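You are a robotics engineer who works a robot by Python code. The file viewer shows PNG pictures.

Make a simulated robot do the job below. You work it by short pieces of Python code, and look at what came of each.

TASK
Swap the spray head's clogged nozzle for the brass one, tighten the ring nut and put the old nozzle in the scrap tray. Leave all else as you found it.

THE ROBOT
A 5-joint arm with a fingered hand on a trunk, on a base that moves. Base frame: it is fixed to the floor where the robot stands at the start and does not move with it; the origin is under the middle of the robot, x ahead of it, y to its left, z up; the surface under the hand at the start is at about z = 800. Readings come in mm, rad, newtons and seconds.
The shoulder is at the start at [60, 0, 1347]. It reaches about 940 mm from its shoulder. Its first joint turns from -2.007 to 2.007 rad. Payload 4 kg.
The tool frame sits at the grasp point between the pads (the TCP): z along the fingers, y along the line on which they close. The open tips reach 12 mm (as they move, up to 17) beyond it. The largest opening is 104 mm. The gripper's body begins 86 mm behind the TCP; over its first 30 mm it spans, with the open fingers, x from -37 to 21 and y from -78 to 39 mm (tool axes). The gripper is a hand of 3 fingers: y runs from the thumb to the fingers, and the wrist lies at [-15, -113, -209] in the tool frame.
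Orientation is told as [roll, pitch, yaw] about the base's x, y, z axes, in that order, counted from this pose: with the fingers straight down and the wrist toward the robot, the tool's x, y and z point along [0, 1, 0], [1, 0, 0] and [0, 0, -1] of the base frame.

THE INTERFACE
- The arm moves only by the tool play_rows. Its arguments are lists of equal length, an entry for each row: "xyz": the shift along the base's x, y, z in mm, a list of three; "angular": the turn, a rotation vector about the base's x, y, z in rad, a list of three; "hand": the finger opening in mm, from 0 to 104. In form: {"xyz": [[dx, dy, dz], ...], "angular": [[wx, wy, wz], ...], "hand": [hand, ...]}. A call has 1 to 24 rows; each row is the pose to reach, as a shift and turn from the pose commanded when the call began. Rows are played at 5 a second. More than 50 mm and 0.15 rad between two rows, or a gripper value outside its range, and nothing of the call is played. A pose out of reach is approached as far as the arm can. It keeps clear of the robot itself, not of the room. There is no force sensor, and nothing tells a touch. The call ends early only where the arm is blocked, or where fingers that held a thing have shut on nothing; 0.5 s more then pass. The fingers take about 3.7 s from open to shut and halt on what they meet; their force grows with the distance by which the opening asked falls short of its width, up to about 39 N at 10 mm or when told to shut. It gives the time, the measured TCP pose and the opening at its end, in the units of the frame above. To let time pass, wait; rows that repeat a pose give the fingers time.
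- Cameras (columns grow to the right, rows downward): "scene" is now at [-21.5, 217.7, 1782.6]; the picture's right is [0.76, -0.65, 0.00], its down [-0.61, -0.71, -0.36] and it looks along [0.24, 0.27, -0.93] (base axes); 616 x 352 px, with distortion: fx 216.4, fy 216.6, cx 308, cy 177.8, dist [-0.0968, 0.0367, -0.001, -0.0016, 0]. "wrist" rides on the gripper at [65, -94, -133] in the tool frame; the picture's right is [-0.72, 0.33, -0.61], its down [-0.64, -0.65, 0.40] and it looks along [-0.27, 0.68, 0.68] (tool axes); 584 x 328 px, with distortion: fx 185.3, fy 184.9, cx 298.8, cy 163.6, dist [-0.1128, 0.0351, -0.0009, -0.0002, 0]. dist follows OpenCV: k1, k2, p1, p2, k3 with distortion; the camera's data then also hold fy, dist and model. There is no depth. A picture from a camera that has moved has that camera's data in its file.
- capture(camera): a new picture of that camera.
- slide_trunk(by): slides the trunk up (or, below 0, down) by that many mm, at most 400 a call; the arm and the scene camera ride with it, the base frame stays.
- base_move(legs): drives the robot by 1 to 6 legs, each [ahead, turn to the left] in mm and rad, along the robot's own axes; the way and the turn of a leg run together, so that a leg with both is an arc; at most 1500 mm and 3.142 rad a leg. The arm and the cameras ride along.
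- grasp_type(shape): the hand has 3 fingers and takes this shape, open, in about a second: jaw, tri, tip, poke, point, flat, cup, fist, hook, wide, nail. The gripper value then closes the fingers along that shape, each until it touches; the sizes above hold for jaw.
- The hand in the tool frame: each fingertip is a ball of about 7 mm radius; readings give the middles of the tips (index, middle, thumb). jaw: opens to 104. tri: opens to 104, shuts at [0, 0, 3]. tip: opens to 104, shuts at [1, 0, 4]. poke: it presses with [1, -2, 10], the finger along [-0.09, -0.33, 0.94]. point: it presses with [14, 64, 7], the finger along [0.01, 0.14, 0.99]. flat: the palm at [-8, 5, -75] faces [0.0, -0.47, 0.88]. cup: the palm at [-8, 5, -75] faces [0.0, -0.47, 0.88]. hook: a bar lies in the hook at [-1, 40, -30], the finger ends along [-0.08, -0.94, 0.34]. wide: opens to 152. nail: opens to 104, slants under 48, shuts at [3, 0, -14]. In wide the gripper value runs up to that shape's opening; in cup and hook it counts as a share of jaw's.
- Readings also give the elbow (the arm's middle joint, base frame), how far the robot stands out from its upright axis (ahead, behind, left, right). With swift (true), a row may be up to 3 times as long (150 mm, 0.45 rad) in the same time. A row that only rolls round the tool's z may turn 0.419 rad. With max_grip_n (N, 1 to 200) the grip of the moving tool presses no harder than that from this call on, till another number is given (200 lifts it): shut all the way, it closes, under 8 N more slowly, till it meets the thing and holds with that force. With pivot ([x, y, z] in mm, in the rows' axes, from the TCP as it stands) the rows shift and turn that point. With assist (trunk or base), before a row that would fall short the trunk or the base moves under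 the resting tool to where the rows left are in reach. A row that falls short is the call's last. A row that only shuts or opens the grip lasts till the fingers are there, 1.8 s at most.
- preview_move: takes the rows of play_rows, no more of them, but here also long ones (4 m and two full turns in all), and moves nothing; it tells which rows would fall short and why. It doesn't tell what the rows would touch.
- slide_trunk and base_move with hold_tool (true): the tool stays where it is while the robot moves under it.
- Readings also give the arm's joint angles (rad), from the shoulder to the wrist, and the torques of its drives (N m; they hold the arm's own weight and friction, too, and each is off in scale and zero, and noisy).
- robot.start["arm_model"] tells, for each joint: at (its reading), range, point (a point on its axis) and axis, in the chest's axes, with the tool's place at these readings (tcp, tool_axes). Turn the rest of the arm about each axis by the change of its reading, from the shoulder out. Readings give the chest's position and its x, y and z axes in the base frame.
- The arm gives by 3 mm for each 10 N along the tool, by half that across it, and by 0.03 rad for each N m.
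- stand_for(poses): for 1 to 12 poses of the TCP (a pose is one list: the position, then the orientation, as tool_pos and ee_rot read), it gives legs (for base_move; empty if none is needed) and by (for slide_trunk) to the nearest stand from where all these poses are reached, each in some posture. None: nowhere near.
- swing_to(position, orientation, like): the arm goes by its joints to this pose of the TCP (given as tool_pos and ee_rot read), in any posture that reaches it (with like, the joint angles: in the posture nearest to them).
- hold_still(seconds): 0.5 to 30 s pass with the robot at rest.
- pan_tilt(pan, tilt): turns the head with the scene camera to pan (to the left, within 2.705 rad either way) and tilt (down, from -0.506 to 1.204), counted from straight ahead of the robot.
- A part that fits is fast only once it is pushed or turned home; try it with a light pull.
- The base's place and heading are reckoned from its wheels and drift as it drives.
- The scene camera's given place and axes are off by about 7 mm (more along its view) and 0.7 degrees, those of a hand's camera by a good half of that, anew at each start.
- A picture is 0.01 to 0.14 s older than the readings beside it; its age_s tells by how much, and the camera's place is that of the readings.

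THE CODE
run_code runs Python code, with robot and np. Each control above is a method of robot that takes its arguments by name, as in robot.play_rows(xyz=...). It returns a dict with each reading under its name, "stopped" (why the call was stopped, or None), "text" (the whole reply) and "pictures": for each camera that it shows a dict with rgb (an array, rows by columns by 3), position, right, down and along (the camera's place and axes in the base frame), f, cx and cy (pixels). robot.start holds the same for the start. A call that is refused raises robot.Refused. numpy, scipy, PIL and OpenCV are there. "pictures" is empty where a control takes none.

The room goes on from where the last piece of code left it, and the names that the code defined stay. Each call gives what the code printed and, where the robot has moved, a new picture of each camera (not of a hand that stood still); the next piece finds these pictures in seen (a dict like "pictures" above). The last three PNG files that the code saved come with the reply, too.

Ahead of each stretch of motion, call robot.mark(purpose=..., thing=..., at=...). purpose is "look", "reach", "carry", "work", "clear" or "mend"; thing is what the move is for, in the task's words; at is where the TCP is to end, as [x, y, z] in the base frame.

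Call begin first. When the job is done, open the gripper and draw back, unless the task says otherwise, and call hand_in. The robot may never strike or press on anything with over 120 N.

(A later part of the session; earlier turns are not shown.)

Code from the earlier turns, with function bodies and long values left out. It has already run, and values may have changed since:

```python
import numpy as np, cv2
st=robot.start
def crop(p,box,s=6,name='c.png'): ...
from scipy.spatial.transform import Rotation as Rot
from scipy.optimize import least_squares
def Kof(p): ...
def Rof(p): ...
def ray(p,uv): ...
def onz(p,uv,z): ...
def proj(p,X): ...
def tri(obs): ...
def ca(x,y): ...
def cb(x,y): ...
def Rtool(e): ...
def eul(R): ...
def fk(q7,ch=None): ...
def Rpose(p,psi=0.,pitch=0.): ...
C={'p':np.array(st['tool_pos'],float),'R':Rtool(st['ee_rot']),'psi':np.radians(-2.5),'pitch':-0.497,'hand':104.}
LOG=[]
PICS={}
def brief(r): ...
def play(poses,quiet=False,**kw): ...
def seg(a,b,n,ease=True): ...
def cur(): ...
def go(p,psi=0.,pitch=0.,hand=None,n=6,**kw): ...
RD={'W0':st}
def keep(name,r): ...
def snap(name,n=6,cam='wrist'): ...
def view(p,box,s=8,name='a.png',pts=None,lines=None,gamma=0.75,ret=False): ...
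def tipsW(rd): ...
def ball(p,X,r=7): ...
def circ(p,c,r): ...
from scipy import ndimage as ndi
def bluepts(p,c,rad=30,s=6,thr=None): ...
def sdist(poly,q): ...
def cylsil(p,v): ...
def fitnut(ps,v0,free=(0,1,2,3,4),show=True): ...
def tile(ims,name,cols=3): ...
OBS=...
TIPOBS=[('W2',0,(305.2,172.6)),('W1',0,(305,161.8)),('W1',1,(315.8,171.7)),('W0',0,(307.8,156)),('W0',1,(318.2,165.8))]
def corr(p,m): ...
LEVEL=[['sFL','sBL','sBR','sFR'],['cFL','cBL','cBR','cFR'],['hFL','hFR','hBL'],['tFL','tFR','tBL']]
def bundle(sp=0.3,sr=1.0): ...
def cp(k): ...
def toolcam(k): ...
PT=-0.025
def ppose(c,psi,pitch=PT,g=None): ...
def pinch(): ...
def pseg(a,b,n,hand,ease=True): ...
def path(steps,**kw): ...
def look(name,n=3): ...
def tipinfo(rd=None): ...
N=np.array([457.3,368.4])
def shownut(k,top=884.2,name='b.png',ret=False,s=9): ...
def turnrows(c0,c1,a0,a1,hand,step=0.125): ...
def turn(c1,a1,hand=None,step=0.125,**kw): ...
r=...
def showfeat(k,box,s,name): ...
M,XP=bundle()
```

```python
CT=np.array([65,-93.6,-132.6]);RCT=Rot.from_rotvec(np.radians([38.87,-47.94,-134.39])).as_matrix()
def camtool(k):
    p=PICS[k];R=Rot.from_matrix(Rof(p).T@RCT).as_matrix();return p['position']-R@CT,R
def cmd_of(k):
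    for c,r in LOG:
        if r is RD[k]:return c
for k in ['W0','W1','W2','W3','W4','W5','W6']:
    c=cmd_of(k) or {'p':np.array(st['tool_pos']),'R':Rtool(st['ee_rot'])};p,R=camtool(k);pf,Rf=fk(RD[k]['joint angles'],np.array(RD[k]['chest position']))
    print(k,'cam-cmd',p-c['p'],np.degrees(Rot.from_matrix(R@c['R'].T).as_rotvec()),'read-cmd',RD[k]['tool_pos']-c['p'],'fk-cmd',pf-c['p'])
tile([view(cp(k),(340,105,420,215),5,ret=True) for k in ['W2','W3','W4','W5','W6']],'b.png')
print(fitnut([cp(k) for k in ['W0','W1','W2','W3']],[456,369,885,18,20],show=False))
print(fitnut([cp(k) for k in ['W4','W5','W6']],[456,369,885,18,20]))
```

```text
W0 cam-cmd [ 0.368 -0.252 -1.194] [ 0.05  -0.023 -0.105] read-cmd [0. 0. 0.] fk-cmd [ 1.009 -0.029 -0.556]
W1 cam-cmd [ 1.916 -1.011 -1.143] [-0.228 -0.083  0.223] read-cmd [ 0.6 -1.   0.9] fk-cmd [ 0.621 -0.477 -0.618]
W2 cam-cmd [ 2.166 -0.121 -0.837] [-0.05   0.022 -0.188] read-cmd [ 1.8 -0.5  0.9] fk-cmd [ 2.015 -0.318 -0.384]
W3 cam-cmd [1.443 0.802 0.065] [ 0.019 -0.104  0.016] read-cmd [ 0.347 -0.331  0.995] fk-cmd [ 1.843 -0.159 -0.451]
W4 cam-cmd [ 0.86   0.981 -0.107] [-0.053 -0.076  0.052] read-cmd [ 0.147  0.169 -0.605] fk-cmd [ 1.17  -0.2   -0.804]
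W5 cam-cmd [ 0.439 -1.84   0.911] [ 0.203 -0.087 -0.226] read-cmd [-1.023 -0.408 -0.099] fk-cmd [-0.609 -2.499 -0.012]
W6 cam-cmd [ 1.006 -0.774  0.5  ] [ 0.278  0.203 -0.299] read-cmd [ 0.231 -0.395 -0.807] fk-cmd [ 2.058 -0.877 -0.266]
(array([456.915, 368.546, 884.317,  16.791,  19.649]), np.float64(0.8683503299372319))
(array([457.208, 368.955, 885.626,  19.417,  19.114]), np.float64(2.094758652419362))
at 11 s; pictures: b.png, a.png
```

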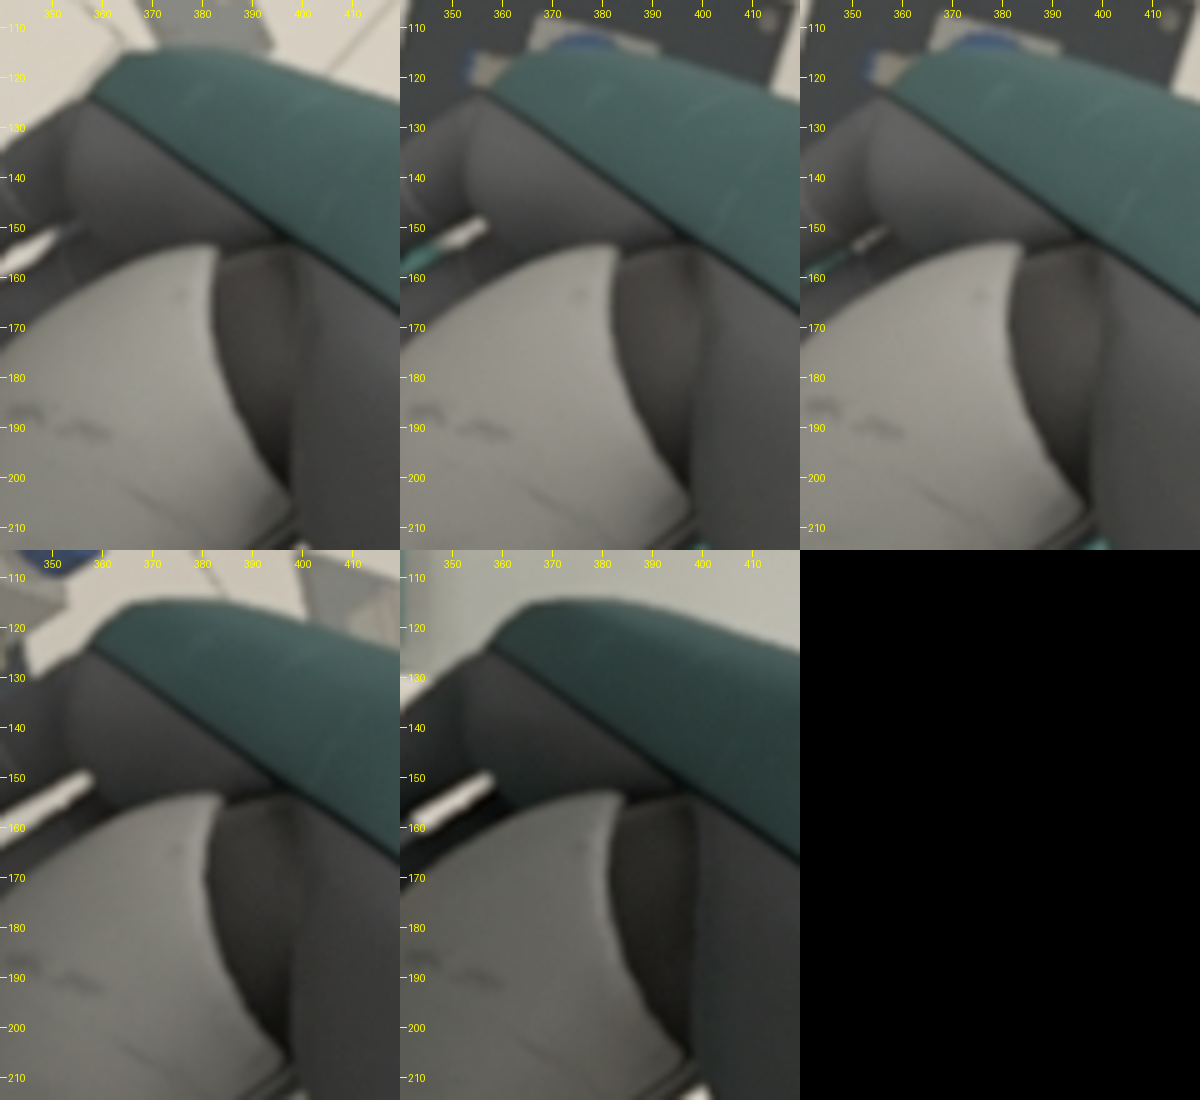

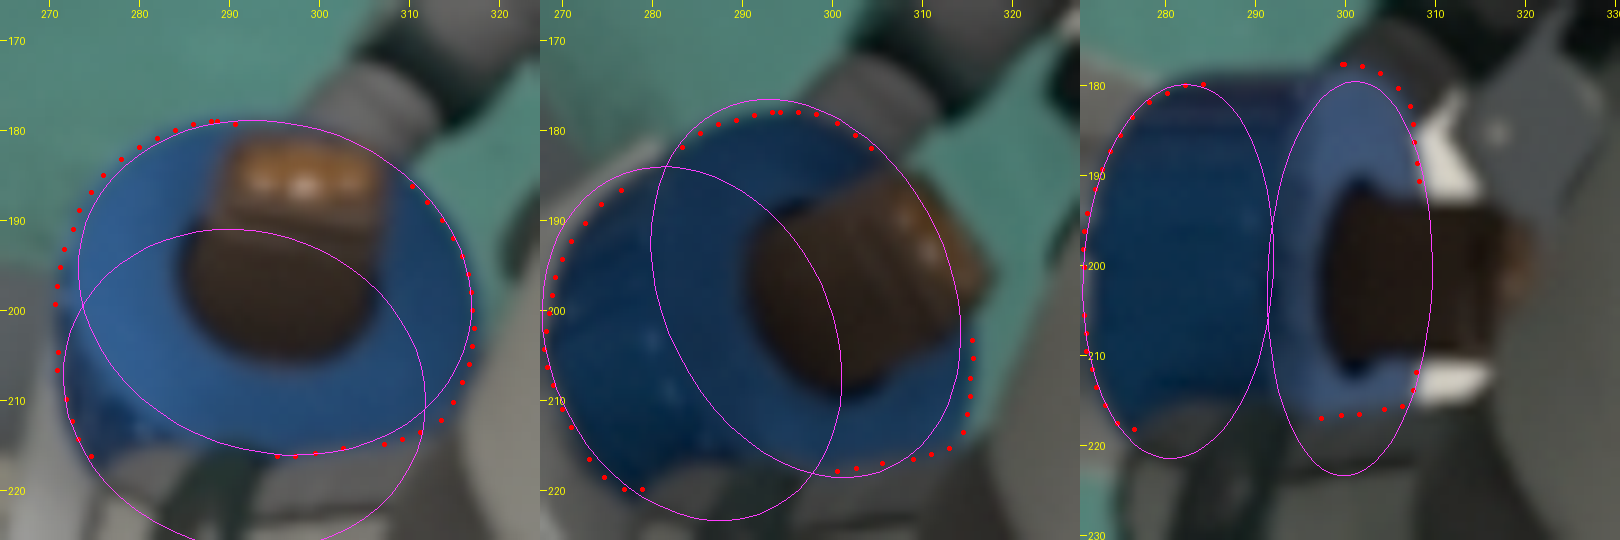

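```python
N=np.array([456.6,368.3]);OFF=np.array([0.7,-0.4,0.0]);G=np.array([0.0,-0.4,3.5])
def back(z,a0,op=48):
    rows=[(C['p'].copy(),C['R'].copy(),op)]+turnrows(pinch(),[*N,z],np.degrees(C['psi']),a0,op,0.145)
    r=play(rows,quiet=True);C['psi']=np.radians(a0);return r
def stroke(z0,z1,a1,f,hand=26):
    rows=[(C['p'].copy(),C['R'].copy(),hand)]+turnrows([*N,z0],[*N,z1],np.degrees(C['psi']),a1,hand,0.135)
    r=play(rows,max_grip_n=f);C['psi']=np.radians(a1);tipinfo();return r
rows=turnrows([*N,877],[*N,877],-40,40,40,0.3)
print(robot.preview_move(xyz=[list(p-C['p']) for p,R,h in rows],angular=[list(Rot.from_matrix(R@C['R'].T).as_rotvec()) for p,R,h in rows],hand=[40]*len(rows))['text'])
r=back(877,-38);brief(r);tipinfo();look('W7')
if not r['stopped']:
    r=stroke(877,877.6,38,12);look('W8')
    tile([shownut(k,885,ret=True,s=7) for k in ['W7','W6','W8']],'b.png')
```

```text
every row is in reach
fingertips at the last pose, as now bent (base frame): [[459.0, 392.0, 877.0], [423.0, 367.0, 929.0], [454.0, 344.0, 877.0]]
t 15.3 pos [456.9, 366.8, 879.6] err [ 0.6  0.2 -0.2] roterr [ 0.14 -0.28  0.07] w 48.5 stop None
   tips [[0.7, 31.5, 4.1], [-8.7, -4.1, -47.0], [-1.1, -33.0, 3.3]] tq [-0.02, -25.17, 1.35, -1.01, 0.01, -0.73, 0.04]
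   index [488.4 370.3 877.7] thumb [424.  367.4 875.3] mid [456.2 368.9 876.5] sep 64.5
W7 noise 1.27 None None None None
t 19.7 pos [454.0, 367.5, 880.0] err [ 0.2 -1.8 -0.4] roterr [-0.23  0.01 -0.05] w 35.7 stop None
   tips [[1.2, 22.4, 3.9], [-8.8, -2.7, -59.0], [0.0, -25.4, 3.4]] tq [-0.23, -26.2, 1.06, -2.51, 0.09, -0.83, 0.02]
   index [458.2 389.6 876.6] thumb [452.9 342.1 876.8] mid [455.5 365.9 876.7] sep 47.8
W8 noise 3.4 None None None None
at 20 s; pictures: scene, wrist, b.png
```

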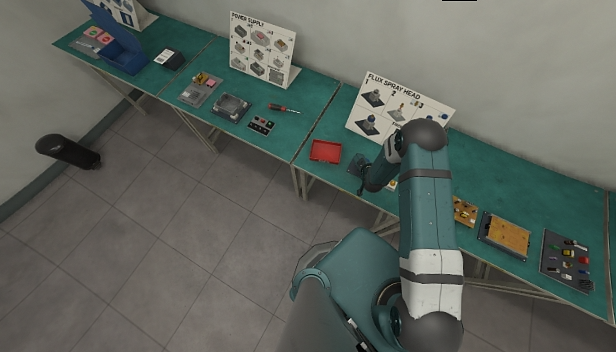

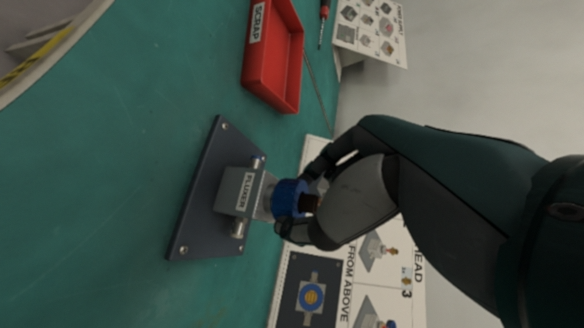

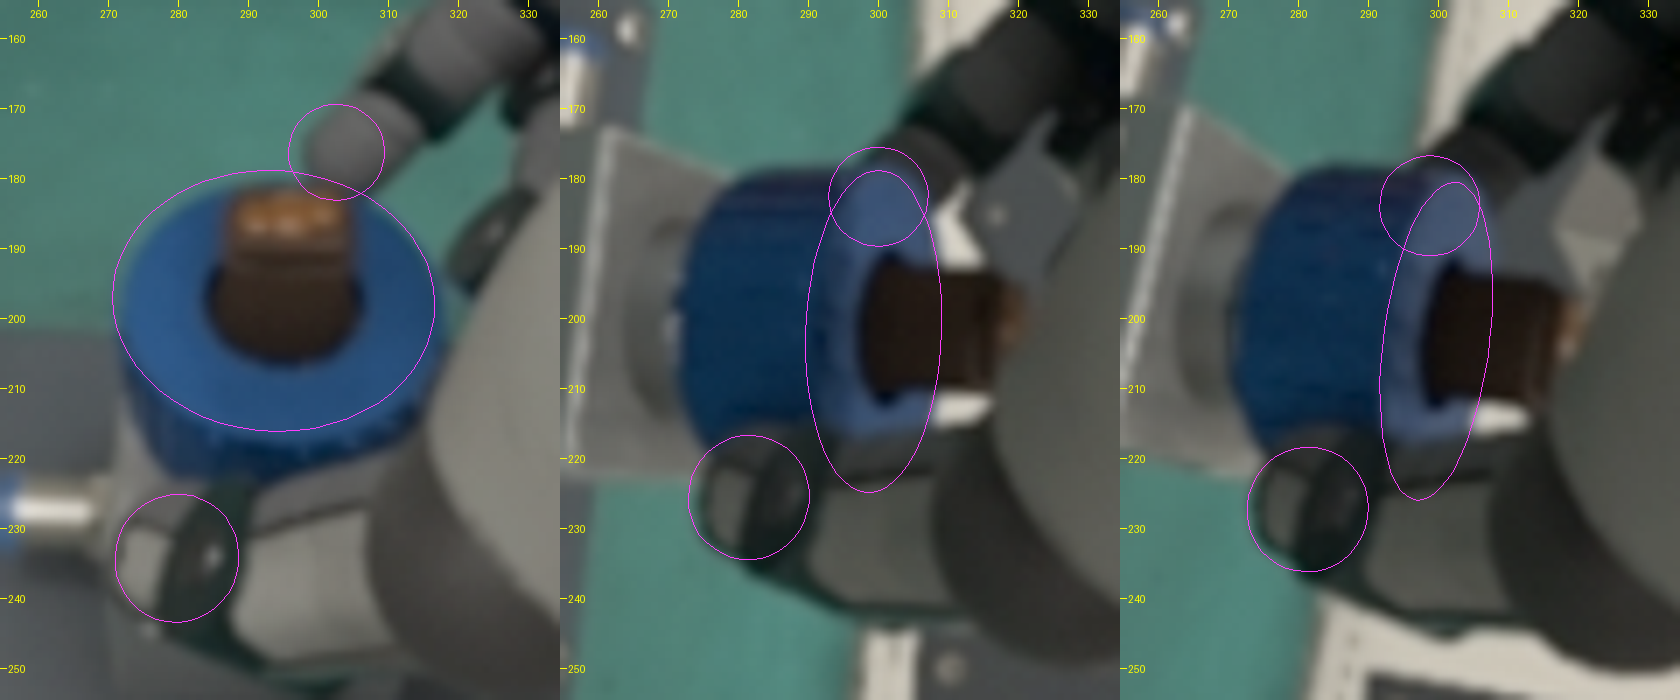

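```python
def shift(ka,kb,box):
    A=PICS[ka]['rgb'].astype(float);B=PICS[kb]['rgb'].astype(float)
    ys,xs=np.mgrid[box[1]:box[3],box[0]:box[2]];a=A[ys,xs]
    def f(v):
        b=np.stack([ndi.map_coordinates(B[max(0,box[1]-12):box[3]+12,box[0]-12:box[2]+12,c],[ys+v[1]-max(0,box[1]-12),xs+v[0]-box[0]+12],order=3,mode='nearest') for c in range(3)],-1)
        return (b*v[2]-a).ravel()
    s=least_squares(f,[0.01,0.01,1],diff_step=None);return s.x[:2].round(2),np.std(s.fun).round(1)
def rise(ka,kb):
    print(ka,kb,'body',shift(ka,kb,(238,172,262,215)),'nut bottom',shift(ka,kb,(268,182,282,212)),'nut hole',shift(ka,kb,(294,190,303,213)),'nut top',shift(ka,kb,(296,176,311,191)))
r=back(877.6,-38);look('W9')
if not r['stopped']:
    r=stroke(877.6,878.6,38,12);look('W10')
    tile([shownut(k,885,ret=True,s=7) for k in ['W7','W9','W8','W10']],'b.png',2);rise('W8','W10')
```

```text
W9 noise 3.36 None None None None
t 28.0 pos [453.8, 370.1, 880.3] err [-0.   0.8 -1.1] roterr [-0.03 -0.25  0.06] w 33.7 stop None
   tips [[0.8, 21.9, 3.7], [-8.7, -3.2, -58.2], [0.6, -25.4, 3.1]] tq [-0.33, -26.97, 1.32, -2.53, 0.02, -0.98, -0.03]
   index [458.1 391.7 877.4] thumb [452.1 344.8 876.8] mid [455.1 368.3 877.1] sep 47.3
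W10 noise 2.07 None None None None
W8 W10 body (array([-1.04, -0.15]), np.float64(2.2)) nut bottom (array([-1.06,  0.23]), np.float64(2.9)) nut hole (array([-0.73,  0.16]), np.float64(2.2)) nut top (array([-0.17,  1.05]), np.float64(6.0))
at 28 s; pictures: scene, wrist, b.png
```

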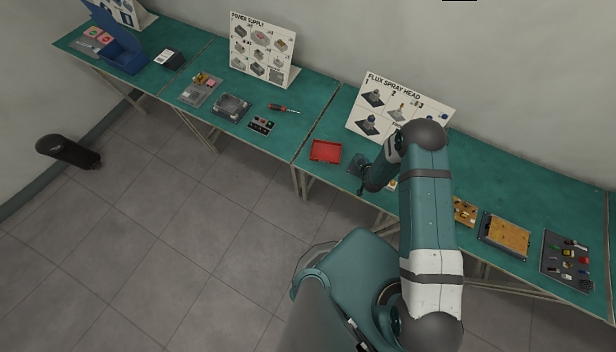

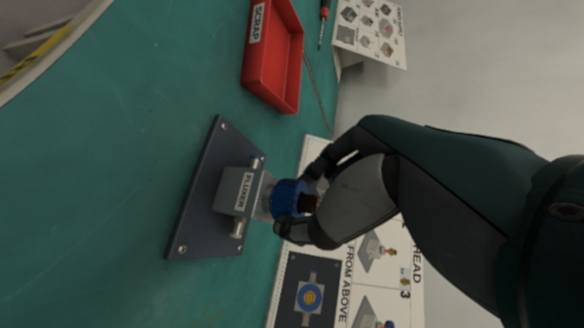

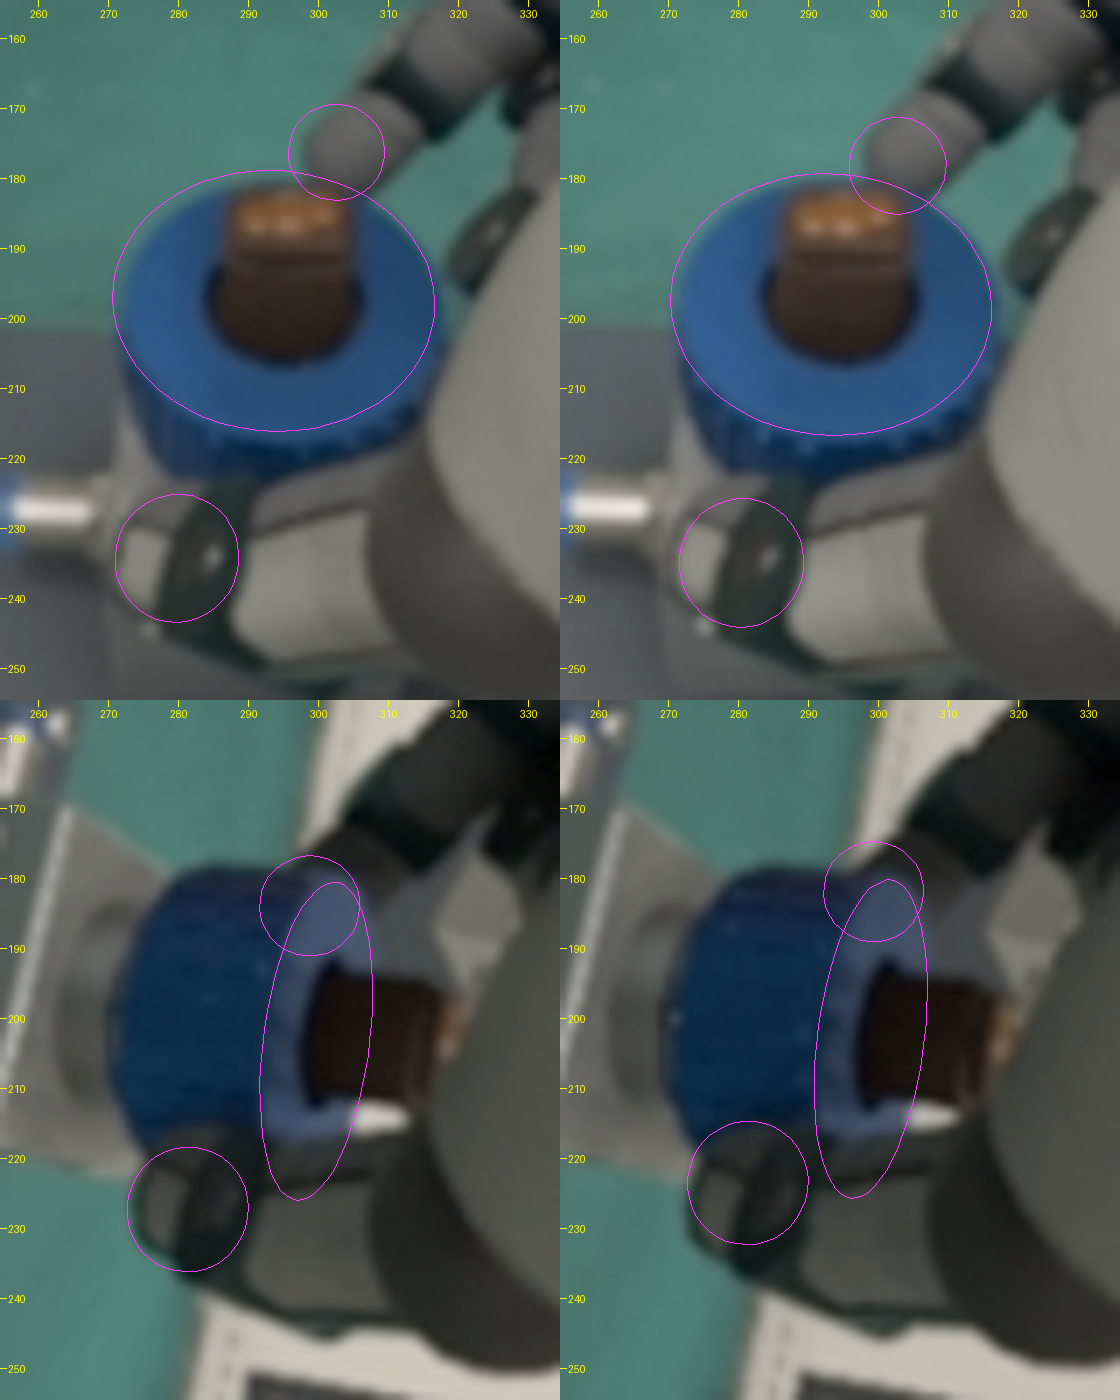

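```python
ends=['W8','W10'];nst=3;zc=877.6
def unscrew(n):
    global nst,zc
    for i in range(n):
        nst+=1;zc+=0.3
        r=back(zc,-38)
        if r['stopped']:break
        look(f'U{nst}a',2)
        r=stroke(zc,zc+1,38,12);k=f'U{nst}';look(k);rise('W10',k)
        b=shift(ends[-1],k,(238,172,262,215))[0];h,e=shift(ends[-1],k,(294,190,303,213));ends.append(k)
        if r['stopped'] or np.linalg.norm(h-b)>0.9 or e>5 or r['width']<31:print('changed');break
    tile([shownut(k,885,ret=True,s=6) for k in ends[-3:]],'b.png',3)
unscrew(2)
```

```text
U4a noise 2.2 None None None None
t 36.3 pos [455.4, 369.0, 881.2] err [ 1.6 -0.3 -0.5] roterr [-0.07 -0.07 -0.06] w 33.3 stop None
   tips [[-0.6, 22.9, 3.9], [-8.5, -1.7, -58.4], [-0.6, -25.0, 3.6]] tq [-0.38, -26.56, 1.1, -2.68, 0.03, -0.99, 0.01]
   index [461.1 391.4 879. ] thumb [455.  343.9 878.1] mid [458.  367.7 878.6] sep 47.9
U4 noise 1.54 None None None None
W10 U4 body (array([ 0.02, -0.36]), np.float64(1.6)) nut bottom (array([ 0.16, -0.42]), np.float64(3.9)) nut hole (array([ 0.31, -0.47]), np.float64(1.7)) nut top (array([ 0.05, -0.35]), np.float64(2.5))
U5a noise 1.3 None None None None
t 44.7 pos [455.9, 367.8, 882.4] err [ 2.1 -1.5  0.4] roterr [-0.11  0.05 -0.11] w 34.6 stop None
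   tips [[1.8, 23.4, 3.9], [-8.7, -2.7, -59.0], [1.4, -26.3, 2.6]] tq [-0.56, -26.27, 1.38, -2.91, 0.01, -0.93, 0.07]
   index [459.7 391.  878.7] thumb [453.1 341.7 878.9] mid [456.4 366.4 878.8] sep 49.7
U5 noise 1.23 None None None None
W10 U5 body (array([-0.74, -0.15]), np.float64(2.4)) nut bottom (array([-0.33, -0.26]), np.float64(3.7)) nut hole (array([-0.19, -0.33]), np.float64(2.2)) nut top (array([-0.39, -0.73]), np.float64(3.0))
at 45 s; pictures: scene, wrist, b.png
```

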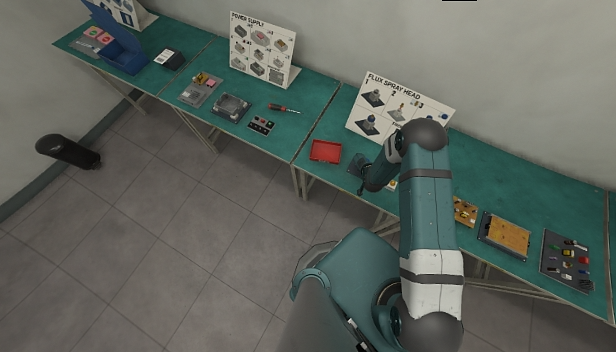

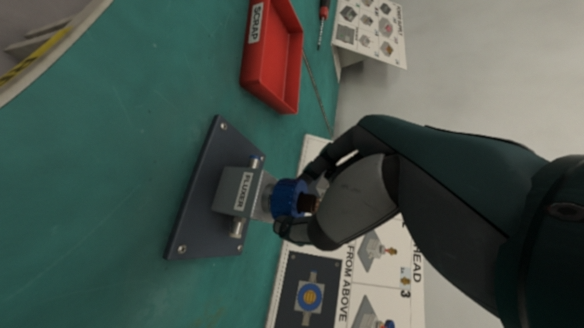

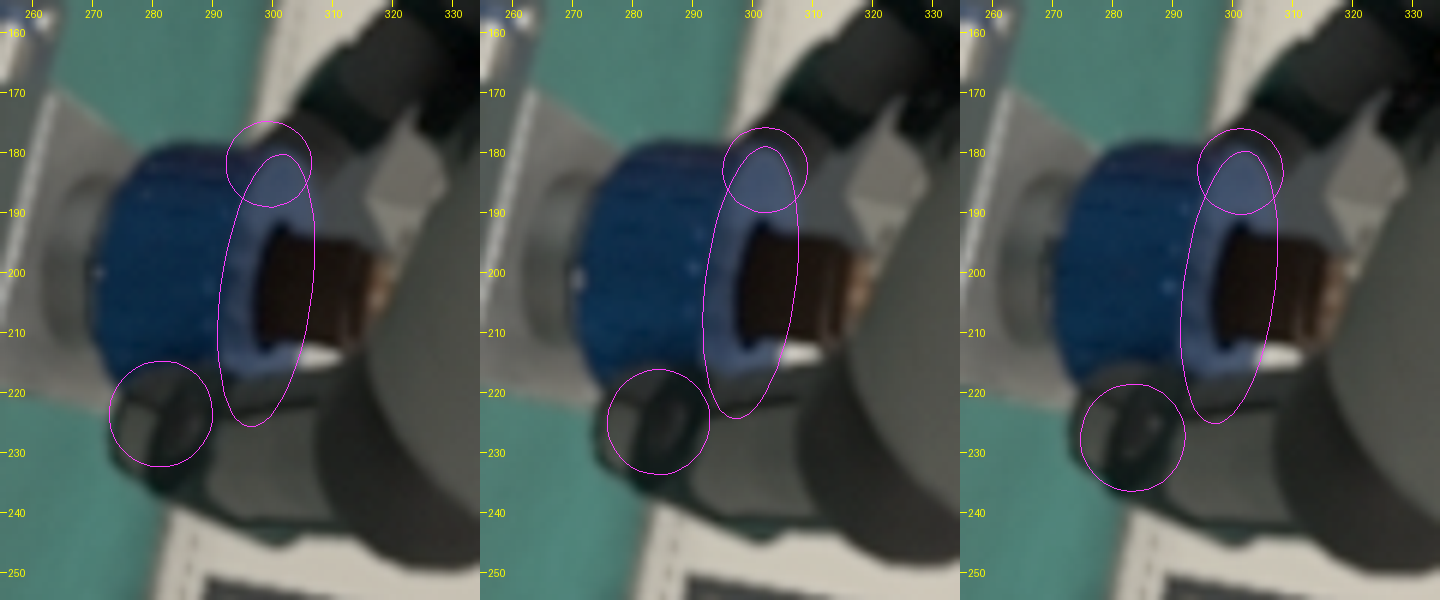

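```python
unscrew(3)
```

```text
U6a noise 1.13 None None None None
t 53.0 pos [454.2, 369.9, 882.0] err [ 0.4  0.6 -0.3] roterr [-0.07 -0.13  0.06] w 33.8 stop None
   tips [[-0.6, 22.7, 4.1], [-7.9, -2.8, -59.0], [0.2, -24.5, 2.7]] tq [0.0, -26.03, 1.5, -2.52, -0.02, -0.94, 0.04]
   index [459.9 392.1 879.6] thumb [452.7 345.5 879.1] mid [456.3 368.8 879.4] sep 47.2
U6 noise 1.59 None None None None
W10 U6 body (array([-0.1 , -0.34]), np.float64(1.8)) nut bottom (array([ 0.68, -0.41]), np.float64(3.4)) nut hole (array([ 0.79, -0.18]), np.float64(1.5)) nut top (array([ 0.37, -0.24]), np.float64(3.2))
U7a noise 2.22 None None None None
t 61.3 pos [454.3, 369.1, 882.9] err [ 0.5 -0.2  0.3] roterr [ 0.05 -0.03  0.06] w 33.9 stop None
   tips [[1.5, 22.7, 3.9], [-7.1, -2.4, -59.6], [1.1, -24.7, 3.0]] tq [0.7, -25.21, 1.08, -0.89, 0.03, -0.77, 0.01]
   index [458.2 391.6 879.5] thumb [452.2 344.6 879.2] mid [455.2 368.1 879.3] sep 47.4
U7 noise 6.18 None None None None
W10 U7 body (array([-0.87,  0.13]), np.float64(2.4)) nut bottom (array([ 0.3, -0.1]), np.float64(3.9)) nut hole (array([ 0.3 , -0.01]), np.float64(1.8)) nut top (array([-0.21, -0.18]), np.float64(2.9))
U8a noise 3.0 None None None None
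t 69.4 pos [454.7, 368.7, 882.6] err [ 0.9 -0.6 -0.3] roterr [ 0.3   0.06 -0.17] w 33.9 stop None
   tips [[-0.1, 23.0, 4.6], [-9.8, -3.0, -59.3], [1.3, -25.7, 3.3]] tq [0.5, -25.2, 0.68, -1.85, 0.03, -0.78, 0.03]
   index [460.4 391.3 879.7] thumb [452.4 343.2 878.4] mid [456.4 367.2 879. ] sep 48.7
U8 noise 1.25 None None None None
W10 U8 body (array([-1.24,  0.05]), np.float64(3.4)) nut bottom (array([ 1.07, -0.71]), np.float64(5.5)) nut hole (array([ 0.3 , -0.25]), np.float64(1.9)) nut top (array([-0.33, -0.41]), np.float64(3.3))
at 69 s; pictures: scene, wrist, b.png
```

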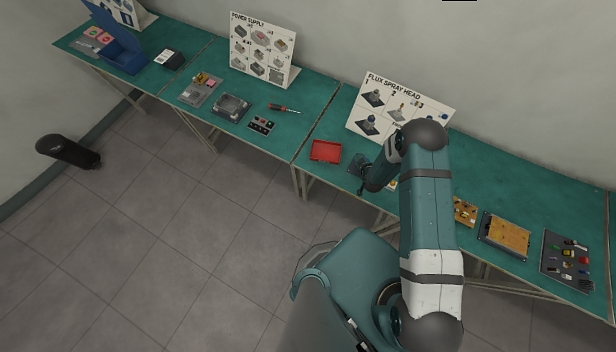

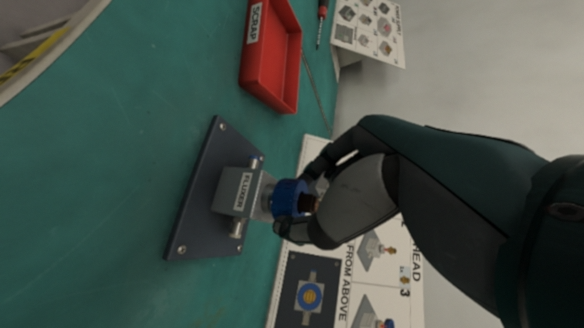

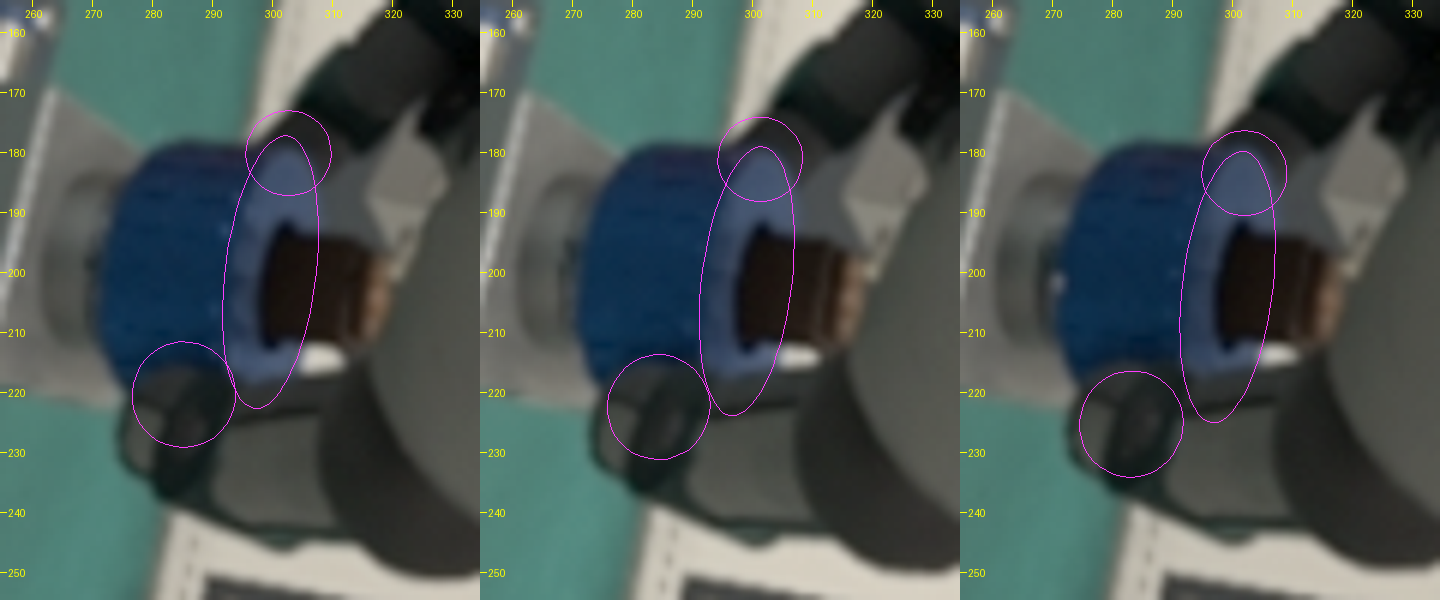

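```python
unscrew(3)
```

```text
U9a noise 1.15 None None None None
t 77.8 pos [455.2, 369.6, 882.4] err [ 1.4  0.3 -0.8] roterr [ 0.04 -0.14 -0.06] w 33.9 stop None
   tips [[0.5, 23.1, 4.0], [-9.5, -2.5, -58.6], [0.5, -25.0, 3.0]] tq [-0.1, -26.8, 1.04, -3.5, 0.04, -0.93, -0.05]
   index [460.1 392.4 879.5] thumb [453.5 344.7 879.1] mid [456.8 368.5 879.3] sep 48.1
U9 noise 3.38 None None None None
W10 U9 body (array([-0.91, -0.08]), np.float64(2.6)) nut bottom (array([ 1.55, -0.38]), np.float64(5.1)) nut hole (array([0.94, 0.08]), np.float64(1.7)) nut top (array([0.22, 0.1 ]), np.float64(5.3))
U10a noise 4.04 None None None None
t 86.1 pos [453.9, 369.6, 883.6] err [0.1 0.3 0.1] roterr [ 0.1  -0.09 -0.11] w 32.6 stop None
   tips [[-0.1, 23.2, 3.5], [-9.4, -2.4, -58.6], [0.0, -26.6, 3.0]] tq [0.18, -26.71, 0.93, -2.25, 0.04, -0.78, 0.07]
   index [459.  392.4 881.5] thumb [452.4 343.1 880.5] mid [455.7 367.7 881. ] sep 49.8
U10 noise 3.23 None None None None
W10 U10 body (array([-1.54,  0.07]), np.float64(3.2)) nut bottom (array([0.83, 0.17]), np.float64(4.0)) nut hole (array([0.66, 0.09]), np.float64(2.1)) nut top (array([-0.14,  0.29]), np.float64(5.6))
U11a noise 2.82 None None None None
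t 94.6 pos [454.4, 368.4, 884.0] err [ 0.6 -0.9  0.2] roterr [ 0.02  0.15 -0.11] w 31.6 stop None
   tips [[1.2, 23.3, 3.8], [-9.4, -2.3, -58.4], [2.1, -25.5, 2.4]] tq [-0.08, -26.48, 1.07, -2.61, -0.05, -1.0, -0.03]
   index [458.6 391.4 880.8] thumb [451.  343.2 880.2] mid [454.8 367.3 880.5] sep 48.8
U11 noise 6.75 None None None None
W10 U11 body (array([-2.48,  0.04]), np.float64(3.6)) nut bottom (array([ 0.02, -0.01]), np.float64(4.6)) nut hole (array([-0.07, -0.12]), np.float64(1.9)) nut top (array([-0.65, -0.17]), np.float64(3.6))
at 95 s; pictures: scene, wrist, b.png
```

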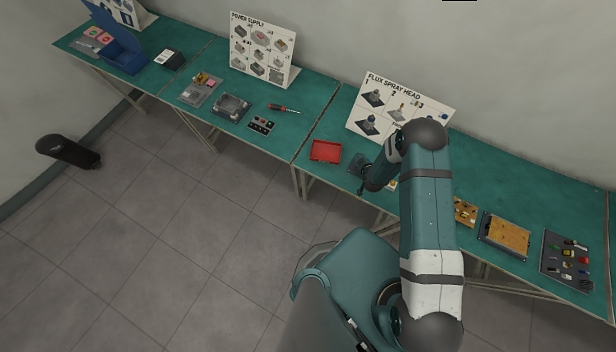

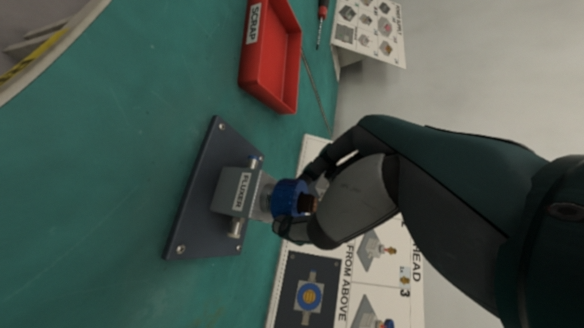

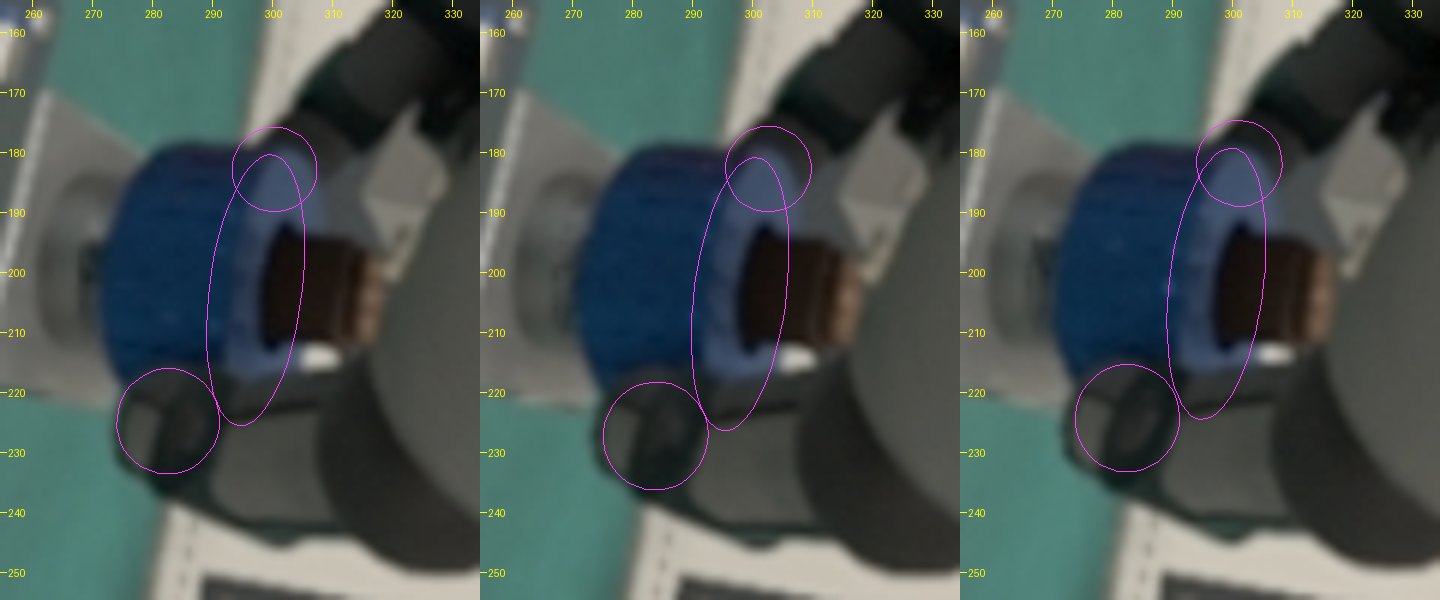

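```python
unscrew(2)
tile([shownut(k,885,ret=True,s=5) for k in ['W9','U5a','U7a','U9a','U11a',f'U{nst}a']],'c.png',3)
```

```text
U12a noise 3.66 None None None None
t 102.9 pos [454.1, 368.8, 882.5] err [ 0.3 -0.5 -1.6] roterr [-0.12 -0.01 -0.05] w 35.7 stop None
   tips [[1.3, 21.0, 3.7], [-7.9, -2.3, -58.9], [-0.2, -25.5, 2.6]] tq [-0.11, -26.48, 1.04, -1.52, 0.05, -0.85, -0.02]
   index [457.9 389.6 879.3] thumb [452.7 343.3 880. ] mid [455.3 366.5 879.6] sep 46.5
U12 noise 2.66 None None None None
W10 U12 body (array([-2.26, -0.13]), np.float64(3.9)) nut bottom (array([0.48, 0.1 ]), np.float64(4.1)) nut hole (array([0.54, 0.01]), np.float64(2.4)) nut top (array([-0.24, -0.36]), np.float64(4.9))
U13a noise 2.24 None None None None
t 111.2 pos [455.1, 368.9, 883.7] err [ 1.3 -0.4 -0.7] roterr [ 0.35 -0.01 -0.28] w 34.6 stop None
   tips [[0.2, 23.2, 3.8], [-8.2, -3.0, -58.7], [0.6, -26.1, 2.4]] tq [0.16, -25.7, 1.09, -2.11, 0.01, -0.74, 0.02]
   index [460.2 391.7 881.3] thumb [452.7 343.  880.6] mid [456.5 367.3 880.9] sep 49.3
U13 noise 1.45 None None None None
W10 U13 body (array([-2.66,  0.02]), np.float64(3.4)) nut bottom (array([ 0.78, -0.21]), np.float64(5.2)) nut hole (array([ 0.47, -0.13]), np.float64(2.4)) nut top (array([-0.34,  0.08]), np.float64(5.3))
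at 111 s; pictures: scene, wrist, b.png, c.png
```

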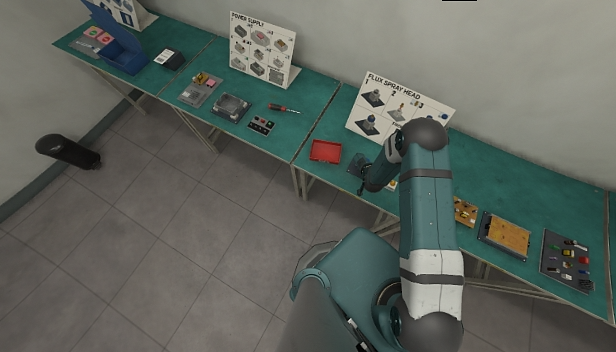

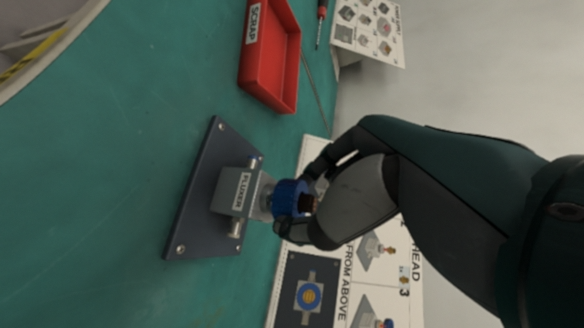

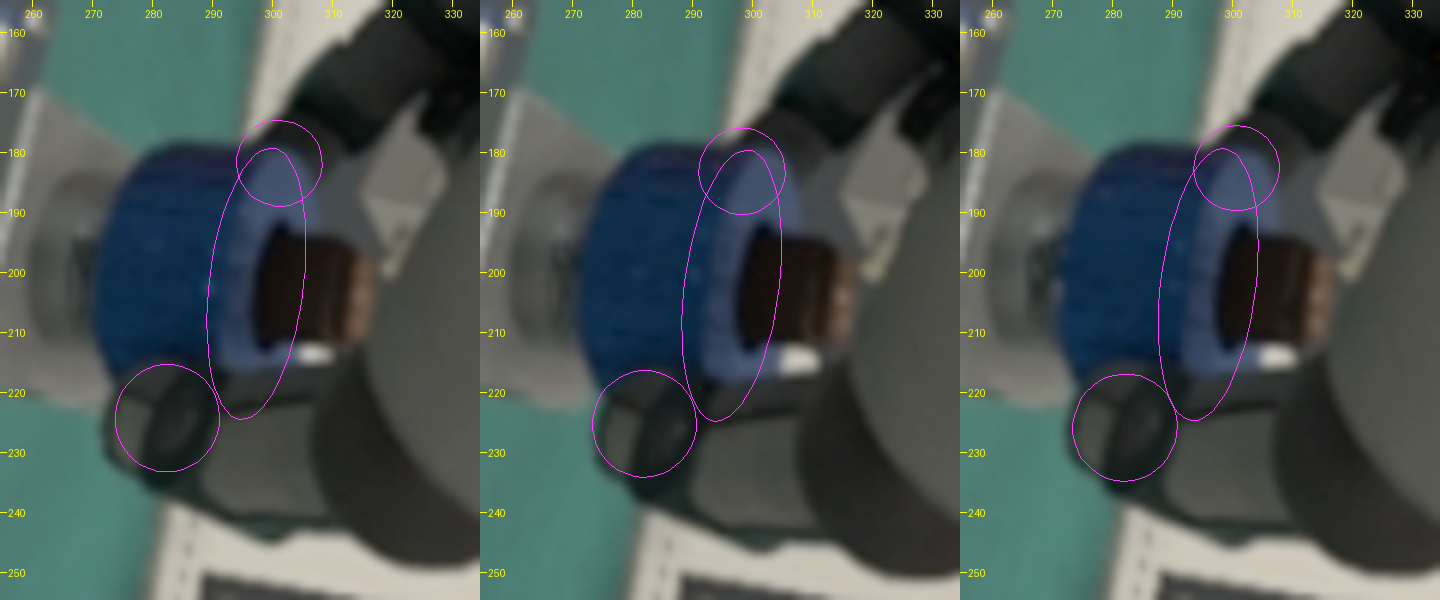

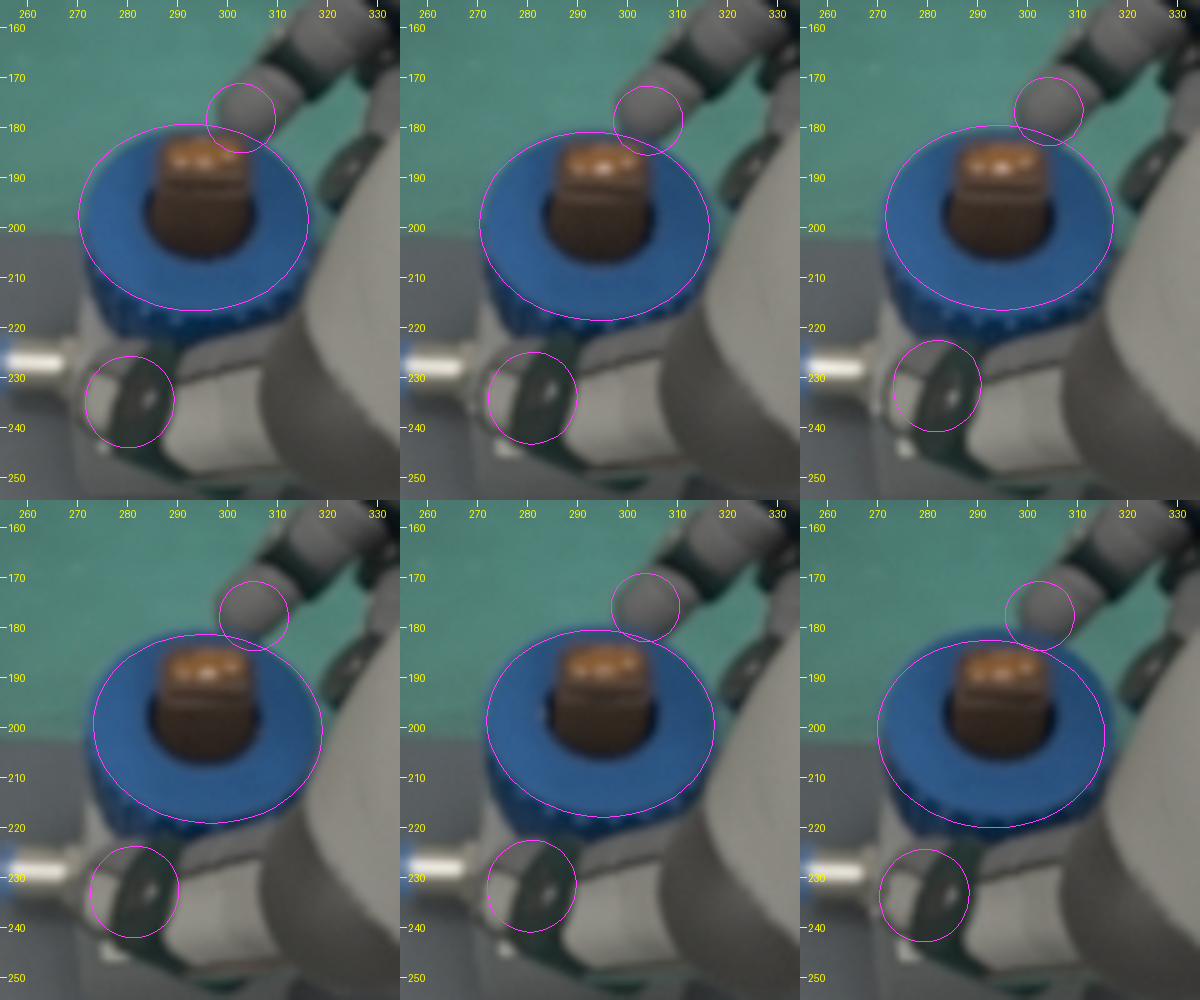

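```python
unscrew(3)
```

```text
U14a noise 2.38 None None None None
t 119.4 pos [455.1, 368.4, 884.8] err [ 1.3 -0.9  0.1] roterr [ 0.07  0.08 -0.17] w 32.8 stop None
   tips [[0.7, 22.2, 3.9], [-8.9, -1.4, -58.1], [-0.1, -25.5, 2.1]] tq [0.02, -25.53, 1.52, -0.53, 0.03, -0.73, 0.02]
   index [459.7 390.3 881.8] thumb [453.2 343.  882.5] mid [456.5 366.6 882.2] sep 47.7
U14 noise 1.48 None None None None
W10 U14 body (array([-3.18, -0.55]), np.float64(4.1)) nut bottom (array([ 0.02, -0.29]), np.float64(4.7)) nut hole (array([ 0.17, -0.28]), np.float64(2.6)) nut top (array([-0.55, -0.35]), np.float64(4.8))
U15a noise 5.0 None None None None
t 127.8 pos [454.3, 369.7, 885.6] err [0.5 0.4 0.6] roterr [ 0.23  0.01 -0.05] w 33.3 stop None
   tips [[0.6, 22.3, 4.3], [-8.4, -2.4, -58.3], [-0.6, -26.1, 3.3]] tq [-0.17, -25.49, 0.89, -2.14, 0.04, -0.86, 0.08]
   index [459.2 391.7 882.5] thumb [453.5 343.6 882.6] mid [456.4 367.6 882.5] sep 48.4
U15 noise 1.99 None None None None
W10 U15 body (array([-4.23, -0.03]), np.float64(4.6)) nut bottom (array([1.04, 0.38]), np.float64(5.9)) nut hole (array([ 0.26, -0.34]), np.float64(4.4)) nut top (array([-0.76,  0.23]), np.float64(7.1))
changed
at 128 s; pictures: scene, wrist, b.png
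```

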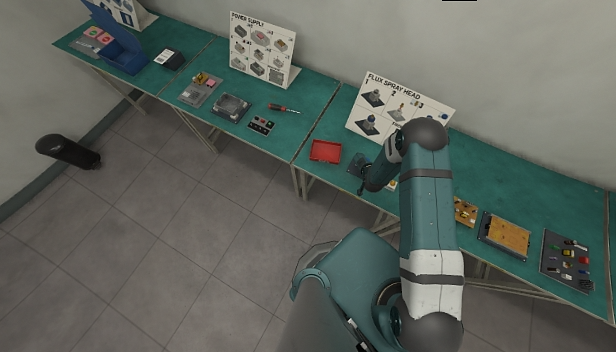

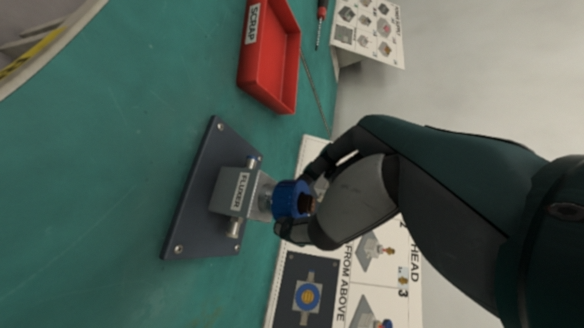

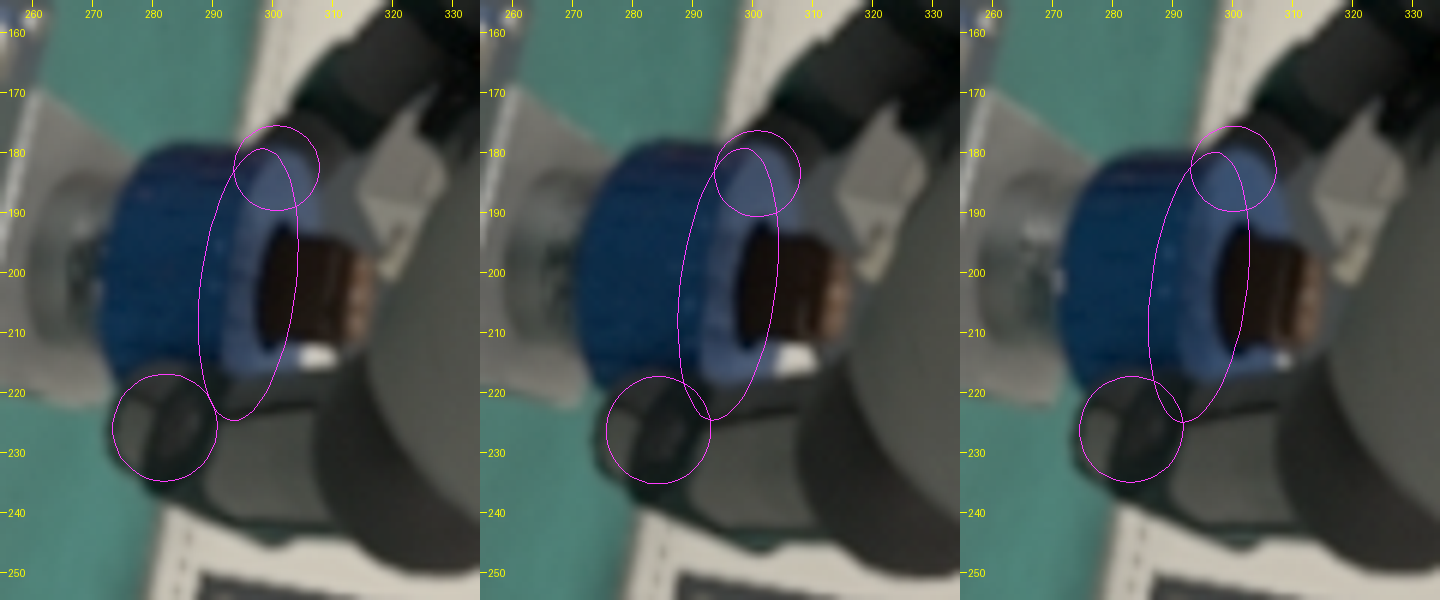

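```python
r=back(881,0);brief(r);look('F0')
r=path([([*N,881],0,26,1)],max_grip_n=10);tipinfo();look('F1')
robot.mark(purpose='carry',thing='ring nut',at=[570,290,817])
r=path([([*N,886],0,26,2)]);tipinfo();look('F2')
tile([shownut(k,z,ret=True,s=7) for k,z in [('F0',889.5),('F1',889.5),('F2',894.5)]],'b.png',3)
```

```text
t 130.5 pos [456.5, 368.2, 884.5] err [ 0.4 -0.7 -0. ] roterr [ 0.08 -0.01 -0.1 ] w 48.7 stop None
   tips [[0.3, 31.5, 4.6], [-8.2, -3.2, -47.0], [0.2, -32.1, 2.8]] tq [0.18, -25.09, 1.27, -2.78, 0.03, -0.51, 0.03]
F0 noise 3.49 None None None None
t 132.0 pos [456.3, 367.8, 884.5] err [ 0.2 -1.1 -0. ] roterr [-0.12 -0.03  0.07] w 33.7 stop None
   tips [[-0.3, 23.8, 4.1], [-9.0, -3.1, -52.5], [0.3, -26.1, 3.6]] tq [-0.34, -26.96, 1.25, -3.14, 0.09, -0.63, 0.15]
   index [474.4 383.4 881. ] thumb [436.6 350.8 880.3] mid [455.5 367.1 880.6] sep 49.9
F1 noise 6.19 None None None None
t 132.9 pos [457.7, 368.8, 889.0] err [ 1.6 -0.1 -0.5] roterr [-0.12 -0.03  0.07] w 34.1 stop None
   tips [[-0.3, 23.8, 4.1], [-9.1, -2.7, -57.8], [0.3, -26.1, 3.6]] tq [0.27, -27.69, 0.8, -2.72, 0.02, -0.81, 0.16]
   index [475.8 384.4 885.5] thumb [438.  351.8 884.8] mid [456.9 368.1 885.1] sep 49.9
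F2 noise 1.5 None None None None
at 133 s; pictures: scene, wrist, b.png
```

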